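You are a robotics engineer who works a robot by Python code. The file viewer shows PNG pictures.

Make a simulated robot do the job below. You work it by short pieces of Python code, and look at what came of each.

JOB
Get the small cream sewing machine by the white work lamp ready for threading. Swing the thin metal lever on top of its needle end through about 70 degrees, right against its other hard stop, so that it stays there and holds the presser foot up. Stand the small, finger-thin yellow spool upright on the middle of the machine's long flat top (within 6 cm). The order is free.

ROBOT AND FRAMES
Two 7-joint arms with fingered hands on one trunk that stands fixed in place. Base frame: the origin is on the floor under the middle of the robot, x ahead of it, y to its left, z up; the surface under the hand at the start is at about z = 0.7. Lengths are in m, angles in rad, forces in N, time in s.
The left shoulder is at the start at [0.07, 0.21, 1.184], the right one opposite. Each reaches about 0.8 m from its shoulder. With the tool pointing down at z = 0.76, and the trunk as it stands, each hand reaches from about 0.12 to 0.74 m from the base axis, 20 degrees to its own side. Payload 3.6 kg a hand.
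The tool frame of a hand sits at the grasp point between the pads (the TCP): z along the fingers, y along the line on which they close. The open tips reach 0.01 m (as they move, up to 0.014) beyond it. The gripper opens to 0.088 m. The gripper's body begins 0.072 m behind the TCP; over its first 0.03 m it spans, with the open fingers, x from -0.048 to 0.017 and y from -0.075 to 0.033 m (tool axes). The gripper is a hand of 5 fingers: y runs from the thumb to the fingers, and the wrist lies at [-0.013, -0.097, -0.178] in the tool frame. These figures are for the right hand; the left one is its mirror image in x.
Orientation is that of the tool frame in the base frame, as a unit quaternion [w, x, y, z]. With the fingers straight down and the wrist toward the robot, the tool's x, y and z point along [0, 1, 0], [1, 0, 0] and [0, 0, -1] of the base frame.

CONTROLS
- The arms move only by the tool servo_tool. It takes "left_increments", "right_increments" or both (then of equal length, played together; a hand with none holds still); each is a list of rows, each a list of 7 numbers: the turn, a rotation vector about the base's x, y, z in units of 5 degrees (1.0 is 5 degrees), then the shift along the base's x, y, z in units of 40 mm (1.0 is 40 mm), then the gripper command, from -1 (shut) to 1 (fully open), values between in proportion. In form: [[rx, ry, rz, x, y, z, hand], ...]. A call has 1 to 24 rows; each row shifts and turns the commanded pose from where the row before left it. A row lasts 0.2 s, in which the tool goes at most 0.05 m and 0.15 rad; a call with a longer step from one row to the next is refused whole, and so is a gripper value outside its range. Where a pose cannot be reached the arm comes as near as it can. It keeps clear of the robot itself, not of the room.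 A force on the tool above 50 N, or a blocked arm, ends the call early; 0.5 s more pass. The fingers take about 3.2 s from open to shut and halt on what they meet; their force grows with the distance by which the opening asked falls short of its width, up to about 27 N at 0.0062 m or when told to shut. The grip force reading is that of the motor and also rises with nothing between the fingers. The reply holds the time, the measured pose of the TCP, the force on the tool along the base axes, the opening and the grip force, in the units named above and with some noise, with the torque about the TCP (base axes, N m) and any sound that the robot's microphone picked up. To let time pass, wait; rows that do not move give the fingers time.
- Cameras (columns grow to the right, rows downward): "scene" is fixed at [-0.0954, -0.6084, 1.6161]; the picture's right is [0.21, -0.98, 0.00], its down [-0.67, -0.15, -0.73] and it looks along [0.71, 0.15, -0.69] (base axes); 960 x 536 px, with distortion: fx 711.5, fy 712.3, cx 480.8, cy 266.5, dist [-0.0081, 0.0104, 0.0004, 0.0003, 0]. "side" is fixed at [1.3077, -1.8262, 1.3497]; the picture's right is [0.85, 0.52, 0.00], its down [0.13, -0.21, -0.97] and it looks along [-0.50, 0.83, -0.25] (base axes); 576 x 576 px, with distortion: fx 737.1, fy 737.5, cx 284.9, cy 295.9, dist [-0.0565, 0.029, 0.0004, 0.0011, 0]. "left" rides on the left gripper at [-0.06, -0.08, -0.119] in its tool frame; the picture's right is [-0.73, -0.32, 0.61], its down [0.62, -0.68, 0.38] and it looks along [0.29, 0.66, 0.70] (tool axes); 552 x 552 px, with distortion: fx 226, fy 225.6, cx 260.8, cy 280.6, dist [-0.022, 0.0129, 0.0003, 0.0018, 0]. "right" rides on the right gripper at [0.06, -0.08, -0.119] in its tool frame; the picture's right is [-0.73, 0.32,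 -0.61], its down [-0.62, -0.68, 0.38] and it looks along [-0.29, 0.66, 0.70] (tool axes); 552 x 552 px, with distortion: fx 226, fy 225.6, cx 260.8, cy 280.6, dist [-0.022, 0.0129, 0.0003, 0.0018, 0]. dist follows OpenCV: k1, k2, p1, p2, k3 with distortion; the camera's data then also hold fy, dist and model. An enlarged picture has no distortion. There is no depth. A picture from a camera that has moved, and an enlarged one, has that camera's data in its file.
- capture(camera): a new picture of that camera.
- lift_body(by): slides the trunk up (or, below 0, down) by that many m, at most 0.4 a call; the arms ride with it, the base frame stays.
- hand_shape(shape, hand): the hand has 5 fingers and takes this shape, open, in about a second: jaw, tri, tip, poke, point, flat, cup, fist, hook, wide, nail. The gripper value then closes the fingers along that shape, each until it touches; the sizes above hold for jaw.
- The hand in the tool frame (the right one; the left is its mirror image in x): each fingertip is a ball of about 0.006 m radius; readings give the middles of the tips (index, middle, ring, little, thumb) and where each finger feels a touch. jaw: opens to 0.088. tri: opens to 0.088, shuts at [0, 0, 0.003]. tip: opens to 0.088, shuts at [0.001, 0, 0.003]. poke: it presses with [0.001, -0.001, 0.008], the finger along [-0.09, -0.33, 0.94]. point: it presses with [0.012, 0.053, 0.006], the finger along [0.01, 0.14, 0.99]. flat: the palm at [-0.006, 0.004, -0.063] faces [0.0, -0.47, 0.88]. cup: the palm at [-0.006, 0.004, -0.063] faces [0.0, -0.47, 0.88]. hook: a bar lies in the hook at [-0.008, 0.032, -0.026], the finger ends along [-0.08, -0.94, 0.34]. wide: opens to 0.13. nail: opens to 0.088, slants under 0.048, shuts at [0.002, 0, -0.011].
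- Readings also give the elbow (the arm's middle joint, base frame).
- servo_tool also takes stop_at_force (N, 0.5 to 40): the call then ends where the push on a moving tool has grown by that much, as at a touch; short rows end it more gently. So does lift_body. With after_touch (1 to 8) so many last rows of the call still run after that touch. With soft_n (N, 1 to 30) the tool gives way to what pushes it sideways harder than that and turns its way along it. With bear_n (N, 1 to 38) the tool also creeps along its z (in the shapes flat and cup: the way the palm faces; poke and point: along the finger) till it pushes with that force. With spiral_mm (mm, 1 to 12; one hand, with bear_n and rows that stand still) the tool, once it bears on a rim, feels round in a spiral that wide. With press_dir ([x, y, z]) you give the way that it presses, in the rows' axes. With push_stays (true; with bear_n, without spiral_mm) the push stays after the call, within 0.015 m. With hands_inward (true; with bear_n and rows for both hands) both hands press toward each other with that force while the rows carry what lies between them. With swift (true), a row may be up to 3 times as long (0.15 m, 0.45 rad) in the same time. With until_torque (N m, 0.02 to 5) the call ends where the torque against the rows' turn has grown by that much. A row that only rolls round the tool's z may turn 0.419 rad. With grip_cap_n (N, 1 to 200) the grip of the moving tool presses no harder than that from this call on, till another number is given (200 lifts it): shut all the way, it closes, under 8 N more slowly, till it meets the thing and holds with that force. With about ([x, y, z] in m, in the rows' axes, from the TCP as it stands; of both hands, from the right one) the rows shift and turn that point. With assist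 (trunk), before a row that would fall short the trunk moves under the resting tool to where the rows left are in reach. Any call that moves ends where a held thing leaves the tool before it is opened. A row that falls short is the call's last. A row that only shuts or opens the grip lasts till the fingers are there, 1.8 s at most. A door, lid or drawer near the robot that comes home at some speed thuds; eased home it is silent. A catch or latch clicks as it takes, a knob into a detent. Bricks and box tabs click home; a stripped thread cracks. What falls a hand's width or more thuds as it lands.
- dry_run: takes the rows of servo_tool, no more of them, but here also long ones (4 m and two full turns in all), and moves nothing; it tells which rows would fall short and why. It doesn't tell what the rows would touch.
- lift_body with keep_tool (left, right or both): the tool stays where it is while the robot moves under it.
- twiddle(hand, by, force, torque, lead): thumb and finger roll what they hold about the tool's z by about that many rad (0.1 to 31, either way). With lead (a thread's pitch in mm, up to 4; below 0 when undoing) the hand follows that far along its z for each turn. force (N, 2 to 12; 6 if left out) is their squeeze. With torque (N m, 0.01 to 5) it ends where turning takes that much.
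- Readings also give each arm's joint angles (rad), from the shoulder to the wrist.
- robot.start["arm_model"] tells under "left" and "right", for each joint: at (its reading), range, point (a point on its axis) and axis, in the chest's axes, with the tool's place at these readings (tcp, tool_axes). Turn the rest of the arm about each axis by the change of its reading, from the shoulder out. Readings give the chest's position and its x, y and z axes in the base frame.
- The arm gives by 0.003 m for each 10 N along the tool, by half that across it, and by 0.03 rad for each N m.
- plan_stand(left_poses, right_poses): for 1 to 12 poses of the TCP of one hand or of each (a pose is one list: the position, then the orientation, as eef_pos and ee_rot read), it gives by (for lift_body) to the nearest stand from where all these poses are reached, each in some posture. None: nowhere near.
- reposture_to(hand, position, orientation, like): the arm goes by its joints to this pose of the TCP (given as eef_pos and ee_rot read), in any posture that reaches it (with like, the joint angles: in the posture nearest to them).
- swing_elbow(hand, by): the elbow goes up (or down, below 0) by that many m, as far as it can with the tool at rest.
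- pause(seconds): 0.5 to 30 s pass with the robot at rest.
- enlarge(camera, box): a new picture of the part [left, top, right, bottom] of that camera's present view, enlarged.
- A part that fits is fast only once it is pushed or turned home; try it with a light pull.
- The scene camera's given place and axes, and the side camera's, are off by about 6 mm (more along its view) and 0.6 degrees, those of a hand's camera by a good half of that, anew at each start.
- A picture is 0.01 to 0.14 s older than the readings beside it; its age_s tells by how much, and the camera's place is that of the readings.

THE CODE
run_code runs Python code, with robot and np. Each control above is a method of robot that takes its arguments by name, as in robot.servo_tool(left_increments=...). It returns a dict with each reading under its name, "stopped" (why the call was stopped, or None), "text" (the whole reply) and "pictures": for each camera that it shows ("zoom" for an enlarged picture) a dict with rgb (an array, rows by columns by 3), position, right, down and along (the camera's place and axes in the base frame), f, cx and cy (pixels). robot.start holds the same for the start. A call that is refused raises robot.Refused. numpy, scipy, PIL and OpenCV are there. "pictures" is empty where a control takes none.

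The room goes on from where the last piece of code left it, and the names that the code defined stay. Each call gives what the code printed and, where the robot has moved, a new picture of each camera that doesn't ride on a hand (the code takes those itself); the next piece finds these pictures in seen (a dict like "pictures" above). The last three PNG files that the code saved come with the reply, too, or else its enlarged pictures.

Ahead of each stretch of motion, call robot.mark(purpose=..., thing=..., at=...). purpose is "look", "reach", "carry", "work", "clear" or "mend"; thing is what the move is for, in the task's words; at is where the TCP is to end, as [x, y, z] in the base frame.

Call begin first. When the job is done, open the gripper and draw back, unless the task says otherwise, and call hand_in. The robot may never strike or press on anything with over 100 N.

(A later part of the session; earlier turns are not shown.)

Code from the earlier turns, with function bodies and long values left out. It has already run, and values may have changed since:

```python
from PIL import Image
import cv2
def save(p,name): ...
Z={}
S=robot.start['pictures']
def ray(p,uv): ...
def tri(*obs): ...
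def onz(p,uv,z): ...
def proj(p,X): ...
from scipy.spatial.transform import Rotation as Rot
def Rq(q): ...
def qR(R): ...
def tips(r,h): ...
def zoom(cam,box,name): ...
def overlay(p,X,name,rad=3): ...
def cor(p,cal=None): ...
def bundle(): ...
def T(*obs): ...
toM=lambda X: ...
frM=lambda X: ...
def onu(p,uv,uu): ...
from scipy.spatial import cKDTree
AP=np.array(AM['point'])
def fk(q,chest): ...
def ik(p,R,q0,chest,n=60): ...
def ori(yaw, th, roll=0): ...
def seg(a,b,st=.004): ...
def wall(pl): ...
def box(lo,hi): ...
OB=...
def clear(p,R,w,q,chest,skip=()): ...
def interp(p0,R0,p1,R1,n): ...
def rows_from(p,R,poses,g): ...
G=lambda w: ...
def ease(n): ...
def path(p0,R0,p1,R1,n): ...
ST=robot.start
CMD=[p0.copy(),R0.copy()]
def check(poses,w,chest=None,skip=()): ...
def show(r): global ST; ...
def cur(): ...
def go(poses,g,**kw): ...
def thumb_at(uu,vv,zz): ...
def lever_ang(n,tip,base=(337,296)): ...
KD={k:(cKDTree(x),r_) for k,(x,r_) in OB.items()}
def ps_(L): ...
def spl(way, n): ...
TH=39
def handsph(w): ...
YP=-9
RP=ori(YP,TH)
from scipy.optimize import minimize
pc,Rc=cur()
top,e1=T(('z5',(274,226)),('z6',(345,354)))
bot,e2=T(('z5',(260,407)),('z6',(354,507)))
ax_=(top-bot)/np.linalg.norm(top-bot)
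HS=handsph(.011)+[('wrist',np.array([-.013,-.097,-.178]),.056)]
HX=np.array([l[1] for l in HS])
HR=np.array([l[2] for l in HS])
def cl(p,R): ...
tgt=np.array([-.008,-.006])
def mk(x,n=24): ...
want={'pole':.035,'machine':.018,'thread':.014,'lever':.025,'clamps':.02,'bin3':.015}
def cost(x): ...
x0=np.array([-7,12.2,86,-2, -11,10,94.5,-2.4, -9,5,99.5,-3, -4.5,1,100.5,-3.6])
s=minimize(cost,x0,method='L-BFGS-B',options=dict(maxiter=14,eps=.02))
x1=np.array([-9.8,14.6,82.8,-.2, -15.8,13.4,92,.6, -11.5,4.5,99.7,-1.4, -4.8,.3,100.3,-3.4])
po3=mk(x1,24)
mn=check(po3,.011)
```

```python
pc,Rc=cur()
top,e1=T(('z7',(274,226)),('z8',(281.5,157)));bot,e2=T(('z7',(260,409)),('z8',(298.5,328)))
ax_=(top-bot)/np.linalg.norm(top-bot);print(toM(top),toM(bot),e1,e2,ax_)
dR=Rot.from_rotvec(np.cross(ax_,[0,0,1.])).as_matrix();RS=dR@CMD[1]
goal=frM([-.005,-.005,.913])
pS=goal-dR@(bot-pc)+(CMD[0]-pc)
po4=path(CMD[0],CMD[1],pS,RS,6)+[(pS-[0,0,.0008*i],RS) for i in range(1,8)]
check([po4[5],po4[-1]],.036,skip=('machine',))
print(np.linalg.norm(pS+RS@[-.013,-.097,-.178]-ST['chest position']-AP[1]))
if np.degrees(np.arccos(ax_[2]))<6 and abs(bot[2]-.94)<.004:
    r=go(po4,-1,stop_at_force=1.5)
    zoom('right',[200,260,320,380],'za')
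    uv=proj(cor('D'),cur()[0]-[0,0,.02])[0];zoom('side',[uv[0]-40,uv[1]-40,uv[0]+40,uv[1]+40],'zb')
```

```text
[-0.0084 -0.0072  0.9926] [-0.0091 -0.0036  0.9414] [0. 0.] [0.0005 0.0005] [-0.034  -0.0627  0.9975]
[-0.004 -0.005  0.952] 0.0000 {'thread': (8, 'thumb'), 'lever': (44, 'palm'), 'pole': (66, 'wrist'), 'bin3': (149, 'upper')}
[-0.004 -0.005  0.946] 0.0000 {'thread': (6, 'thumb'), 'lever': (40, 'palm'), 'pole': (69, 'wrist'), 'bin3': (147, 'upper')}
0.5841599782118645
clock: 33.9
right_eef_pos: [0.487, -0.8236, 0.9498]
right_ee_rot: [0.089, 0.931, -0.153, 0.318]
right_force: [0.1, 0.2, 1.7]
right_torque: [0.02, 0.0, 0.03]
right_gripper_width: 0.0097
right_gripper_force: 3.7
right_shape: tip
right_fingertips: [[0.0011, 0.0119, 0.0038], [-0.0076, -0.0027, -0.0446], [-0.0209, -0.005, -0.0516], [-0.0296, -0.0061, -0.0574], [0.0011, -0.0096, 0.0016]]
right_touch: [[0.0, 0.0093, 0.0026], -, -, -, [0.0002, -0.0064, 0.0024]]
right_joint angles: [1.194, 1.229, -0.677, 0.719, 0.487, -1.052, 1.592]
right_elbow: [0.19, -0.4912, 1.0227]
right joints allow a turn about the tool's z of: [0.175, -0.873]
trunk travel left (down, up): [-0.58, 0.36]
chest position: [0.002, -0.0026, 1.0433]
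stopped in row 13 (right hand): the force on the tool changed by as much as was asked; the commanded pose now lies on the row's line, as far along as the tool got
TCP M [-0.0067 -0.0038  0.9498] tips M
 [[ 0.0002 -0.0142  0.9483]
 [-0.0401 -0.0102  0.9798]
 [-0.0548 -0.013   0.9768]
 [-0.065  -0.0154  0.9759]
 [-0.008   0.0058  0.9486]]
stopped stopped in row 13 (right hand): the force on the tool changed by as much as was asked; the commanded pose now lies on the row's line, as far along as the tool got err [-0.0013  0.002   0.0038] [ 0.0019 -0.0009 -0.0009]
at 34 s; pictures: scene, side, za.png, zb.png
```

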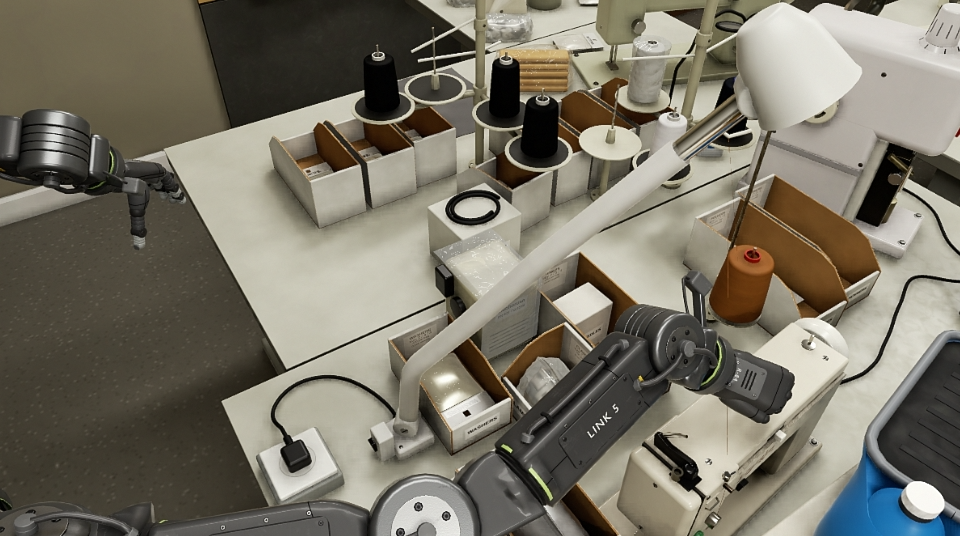

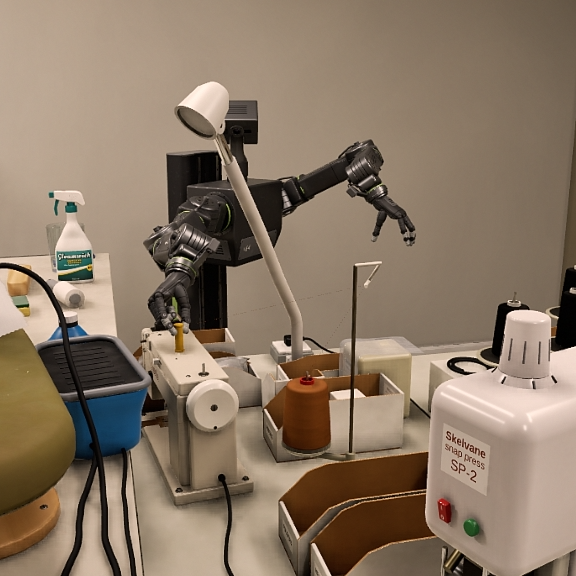

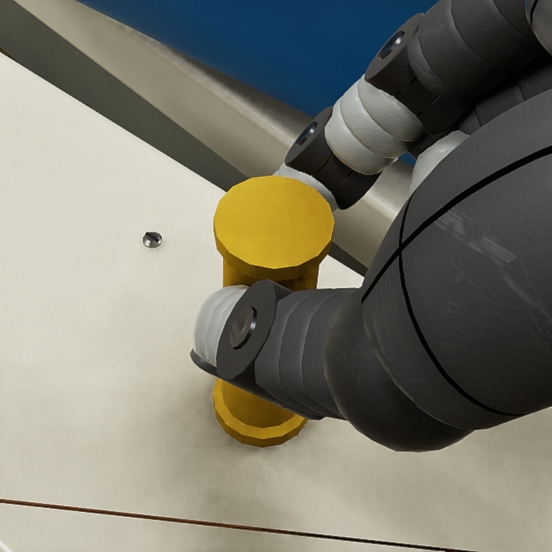

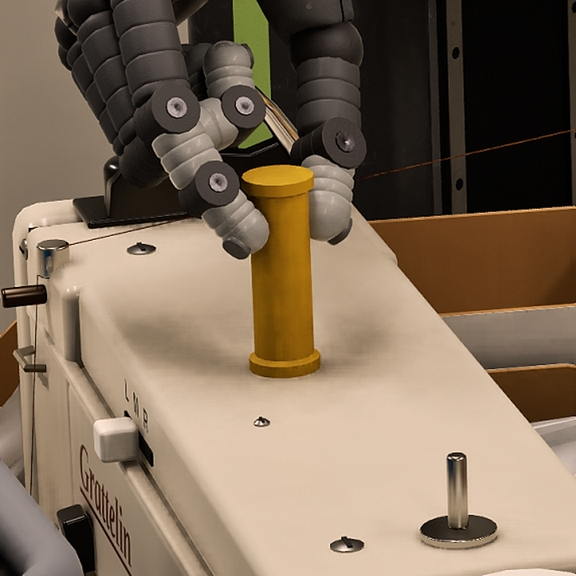

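```python
HELD=None
top,e1=T(('za',(273,222)),('zb',(278,175)));bot,e2=T(('za',(260,407)),('zb',(285,366)));print(toM(top),toM(bot))
OB['spool']=(seg(bot+[0,0,.006],top-[0,0,.006]),.0095);KD={k:(cKDTree(x),r_) for k,(x,r_) in OB.items()}
pc,Rc=CMD[0].copy(),CMD[1].copy()
f_=np.array([np.cos(np.radians(-20)),np.sin(np.radians(-20)),0])
pE=np.array([.34,-.66,1.06])
pts_=spl([(pc,0,0),(pc-.012*f_+[0,0,.032],0,0),(pc+[-.055,.045,.075],0,0),(pE,0,0)],15)
po5=[(p_,Rc) for p_,_ in pts_];ws=np.r_[[.032]*4,np.linspace(.038,.088,9),[.088]*2]
mn=check(po5,ws)
robot.mark(purpose='clear',thing='yellow spool',at=pE.tolist())
r=go([(pc,Rc)],G(.032))
zoom('right',[200,260,320,380],'zc')
if mn>=3 and r['right_gripper_width']>.027 and not r['stopped'] and 'right_touch' not in r:
    r=go(po5,[G(w) for w in ws])
zoom('side',[120,280,280,440],'zd');zoom('scene',[600,300,880,536],'ze')
```

```text
[-0.006  -0.0061  0.9618] [-0.0063 -0.0058  0.9108]
[-0.009 -0.005  0.961] 0.0000 {'spool': (5, 'index'), 'thread': (12, 'thumb'), 'machine': (40, 'thumb'), 'lever': (48, 'palm')}
[-0.014 -0.007  0.973] 0.0000 {'spool': (11, 'index'), 'thread': (18, 'thumb'), 'machine': (53, 'thumb'), 'lever': (57, 'palm')}
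[-0.021 -0.008  0.986] 0.0000 {'spool': (21, 'index'), 'thread': (27, 'thumb'), 'pole': (56, 'wrist'), 'machine': (66, 'thumb')}
[-0.033 -0.009  0.999] 0.0000 {'spool': (35, 'index'), 'thread': (39, 'thumb'), 'pole': (56, 'wrist'), 'lever': (71, 'finger')}
[-0.05  -0.007  1.011] 0.0000 {'pole': (50, 'camera'), 'spool': (53, 'index'), 'thread': (54, 'thumb'), 'lever': (69, 'finger')}
[-0.069 -0.005  1.021] 0.0000 {'pole': (42, 'camera'), 'lever': (69, 'finger'), 'thread': (71, 'thumb'), 'spool': (71, 'index')}
[-0.088 -0.002  1.029] 0.0000 {'pole': (41, 'camera'), 'lever': (71, 'finger'), 'thread': (88, 'thumb'), 'spool': (88, 'index')}
[-0.108  0.001  1.036] 0.0000 {'pole': (46, 'camera'), 'lever': (74, 'thumb'), 'machine': (96, 'thumb'), 'thread': (101, 'index')}
[-0.127  0.005  1.043] 0.0000 {'pole': (54, 'camera'), 'lever': (80, 'thumb'), 'machine': (100, 'thumb'), 'thread': (112, 'index')}
[-0.147  0.01   1.049] 0.0000 {'pole': (66, 'camera'), 'lever': (86, 'index'), 'machine': (106, 'thumb'), 'thread': (124, 'index')}
[-0.166  0.014  1.054] 0.0000 {'pole': (80, 'camera'), 'lever': (90, 'index'), 'machine': (115, 'thumb'), 'thread': (135, 'index')}
[-0.183  0.019  1.057] 0.0001 {'pole': (93, 'camera'), 'lever': (96, 'index'), 'machine': (121, 'index'), 'thread': (145, 'index')}
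[-0.199  0.024  1.059] 0.0001 {'lever': (102, 'index'), 'pole': (106, 'camera'), 'machine': (124, 'index'), 'thread': (154, 'index')}
[-0.213  0.028  1.06 ] 0.0001 {'lever': (107, 'index'), 'pole': (117, 'camera'), 'machine': (128, 'index'), 'thread': (162, 'index')}
[-0.224  0.031  1.06 ] 0.0001 {'lever': (112, 'index'), 'pole': (124, 'thumb'), 'machine': (131, 'index'), 'thread': (168, 'index')}
clock: 35.8
right_eef_pos: [0.4863, -0.8246, 0.9508]
right_ee_rot: [0.089, 0.931, -0.153, 0.318]
right_force: [-0.4, 0.3, 0.4]
right_mean force: [0.1, 0.12, 0.54]
right_torque: [-0.04, 0.03, 0.0]
right_gripper_width: 0.0298
right_gripper_force: 0.1
right_shape: tip
right_fingertips: [[0.0016, 0.0225, 0.0038], [-0.0065, -0.0029, -0.0392], [-0.0214, -0.0063, -0.0469], [-0.0304, -0.0066, -0.0536], [-0.0008, -0.0229, 0.0021]]
right_joint angles: [1.197, 1.225, -0.677, 0.714, 0.487, -1.051, 1.59]
right_elbow: [0.1888, -0.492, 1.0208]
right joints allow a turn about the tool's z of: [0.175, -0.873]
trunk travel left (down, up): [-0.58, 0.36]
chest position: [0.0022, -0.0029, 1.0433]
TCP M [-0.0066 -0.0051  0.9508] tips M
 [[ 0.0041 -0.0253  0.9504]
 [-0.036  -0.0101  0.9772]
 [-0.0526 -0.0124  0.9738]
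 [-0.0633 -0.0158  0.9734]
 [-0.0133  0.0166  0.9471]]
stopped None err [-0.0007 -0.001   0.001 ] [0. 0. 0.]
clock: 39.3
right_eef_pos: [0.3394, -0.6603, 1.0619]
right_ee_rot: [0.089, 0.931, -0.153, 0.318]
right_force: [0.4, 0.1, -0.1]
right_torque: [0.01, 0.01, 0.0]
right_gripper_width: 0.0808
right_gripper_force: 0.0
right_shape: tip
right_fingertips: [[0.0002, 0.0472, 0.0017], [-0.0065, -0.0029, -0.0392], [-0.0214, -0.0063, -0.0469], [-0.0302, -0.0064, -0.0515], [0.0001, -0.0497, 0.0008]]
right_joint angles: [0.78, 2.189, -0.716, 1.927, 1.11, -1.262, 2.215]
right_elbow: [-0.0265, -0.4735, 1.1735]
right joints allow a turn about the tool's z of: [1.571, -3.142]
trunk travel left (down, up): [-0.58, 0.36]
chest position: [0.0006, -0.0015, 1.0448]
TCP M [-0.2241  0.0306  1.0619] tips M
 [[-0.2077 -0.0136  1.0639]
 [-0.2535  0.0256  1.0883]
 [-0.2701  0.0232  1.0849]
 [-0.2793  0.0201  1.083 ]
 [-0.2396  0.0777  1.0579]]
stopped None err [-0.0006 -0.0003  0.0019] [0. 0. 0.]
at 40 s; pictures: scene, side, zc.png, zd.png, ze.png
```

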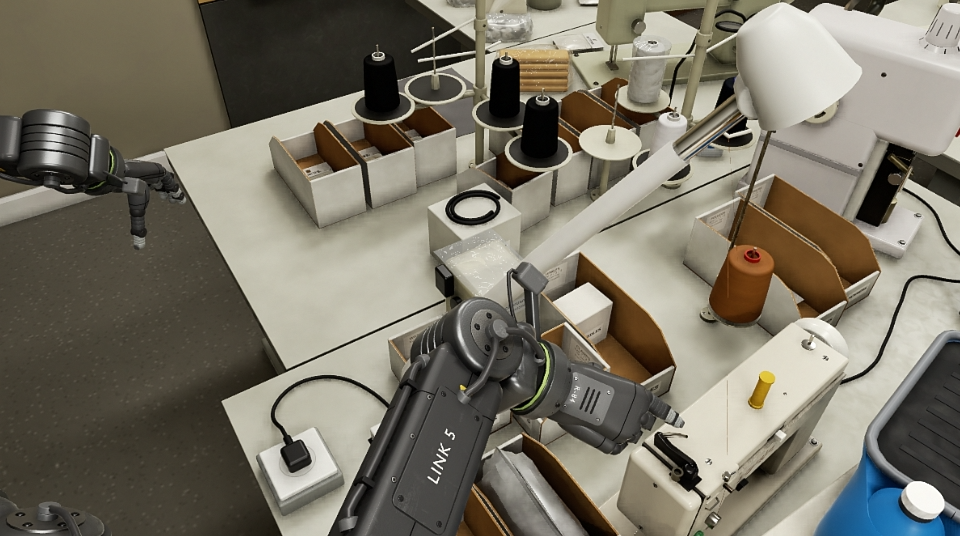

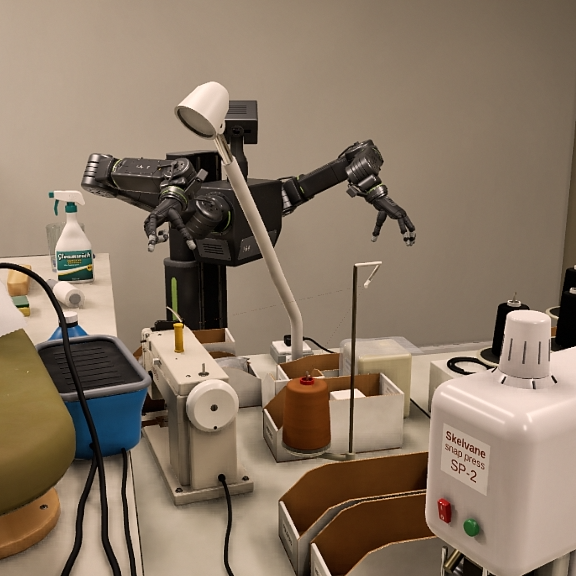

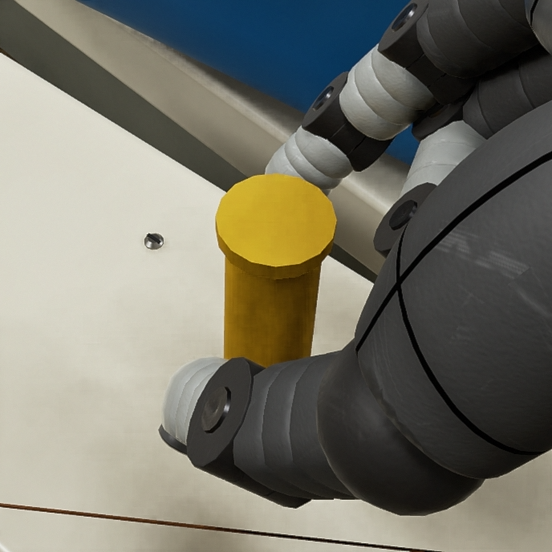

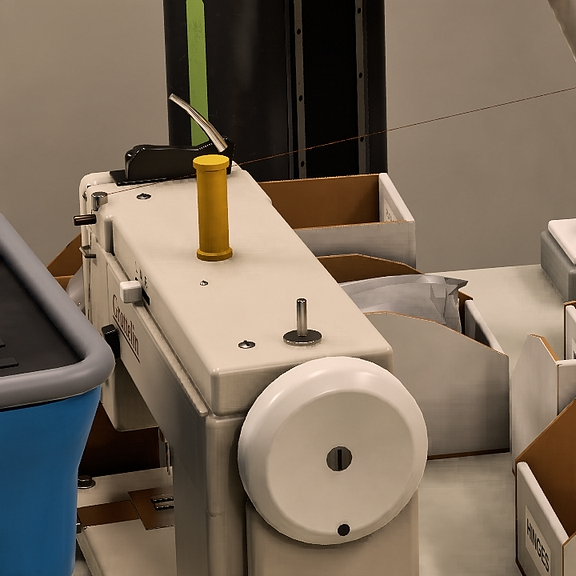

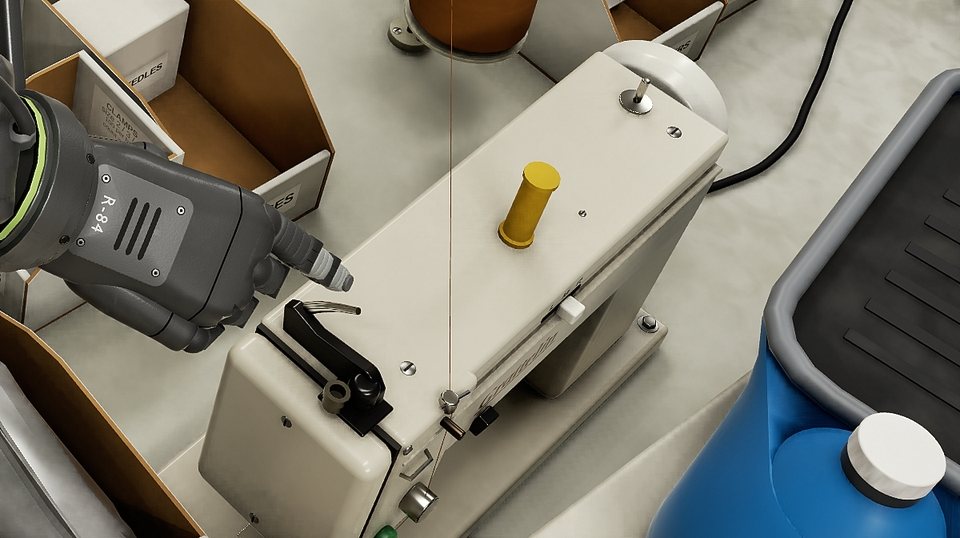

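```python
top,e1=T(('ze',(541,175)),('zd',(211,159)));bot,e2=T(('ze',(515,236)),('zd',(215,256)));print('spool',toM(top),toM(bot),e1,e2)
zoom('side',[135,280,215,360],'y7');zoom('side',[140,390,196,446],'j4')
A=np.asarray(Z['y2']['rgb']).astype(np.uint8);B=np.asarray(Z['y7']['rgb']).astype(np.uint8)
m_=cv2.matchTemplate(B[160:240,200:280],A[180:215,222:252],cv2.TM_CCOEFF_NORMED);print('lever tip shift px',np.array(cv2.minMaxLoc(m_)[3])-[22,20],m_.max())
Image.fromarray(np.hstack([np.asarray(Z[k]['rgb'])[80:400,120:320] for k in('j','j4')]).astype(np.uint8)).resize((800,640)).save('foot.png')
for n,uv in(('j',(275,257)),('j4',(277,304)),('j',(278,307))): print(n,toM(onu(cor(n),uv,-.15)))
Image.fromarray(np.clip(abs(np.asarray(seen['scene']['rgb']).astype(int)-np.asarray(S['scene']['rgb']).astype(int))*3,0,255).astype(np.uint8)).save('diff.png')
```

```text
spool [-0.0067 -0.0063  0.9616] [-0.0063 -0.0065  0.9102] [0. 0.] [0.0003 0.0003]
lever tip shift px [0 0] 0.97628736
j [-0.15   -0.0084  0.7255]
j4 [-0.15   -0.0085  0.7152]
j [-0.15   -0.0083  0.7145]
at 43 s; pictures: j4.png, foot.png, diff.png
```

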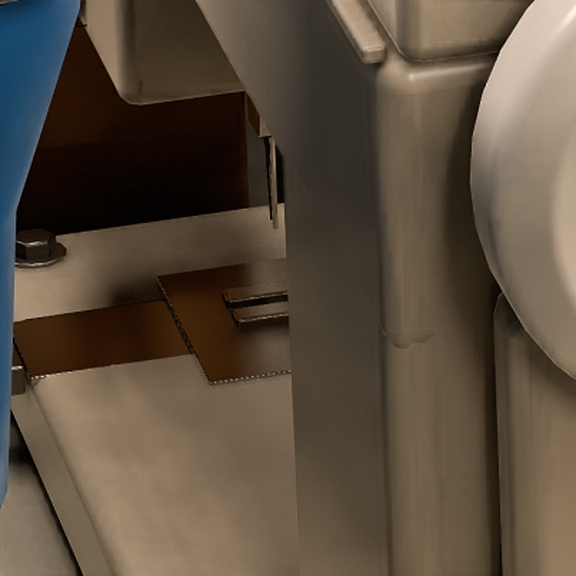

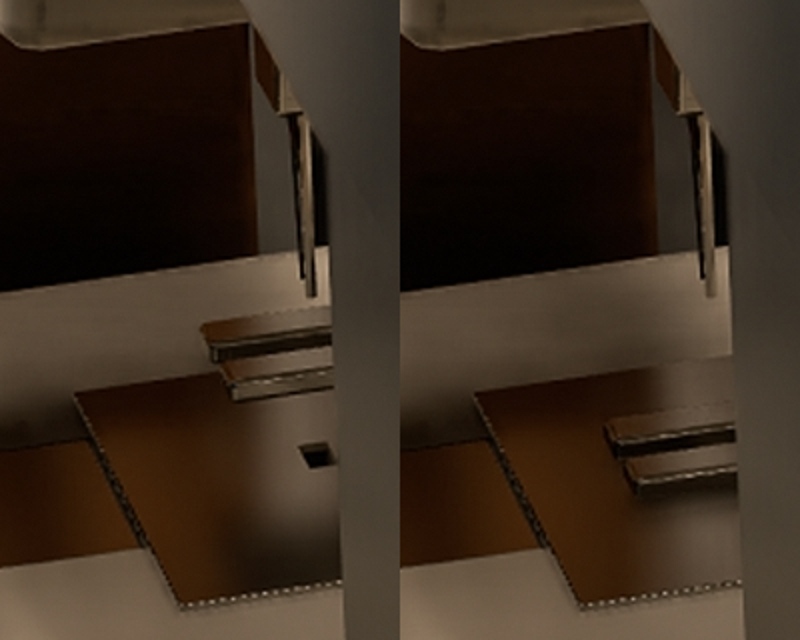

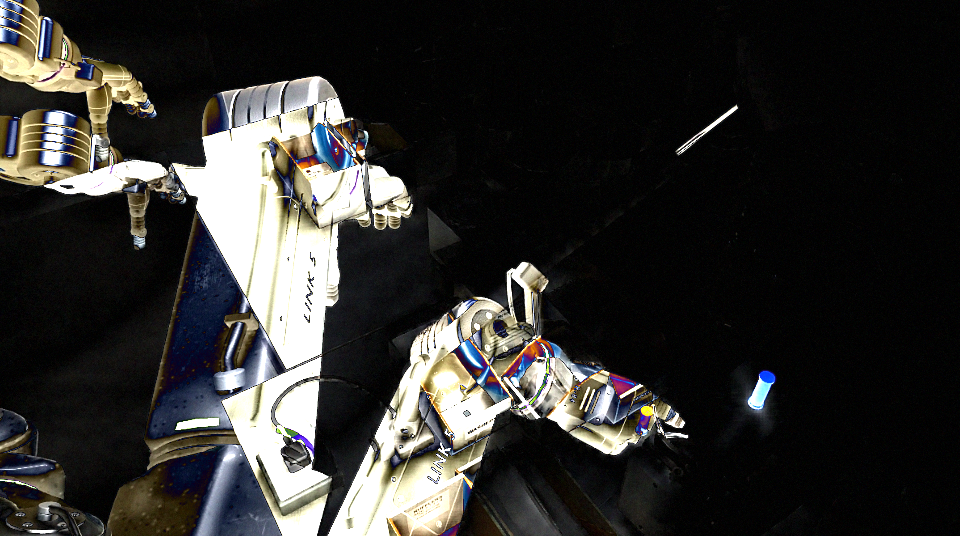

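Request:
hand_in()

```text
Handed in.
```

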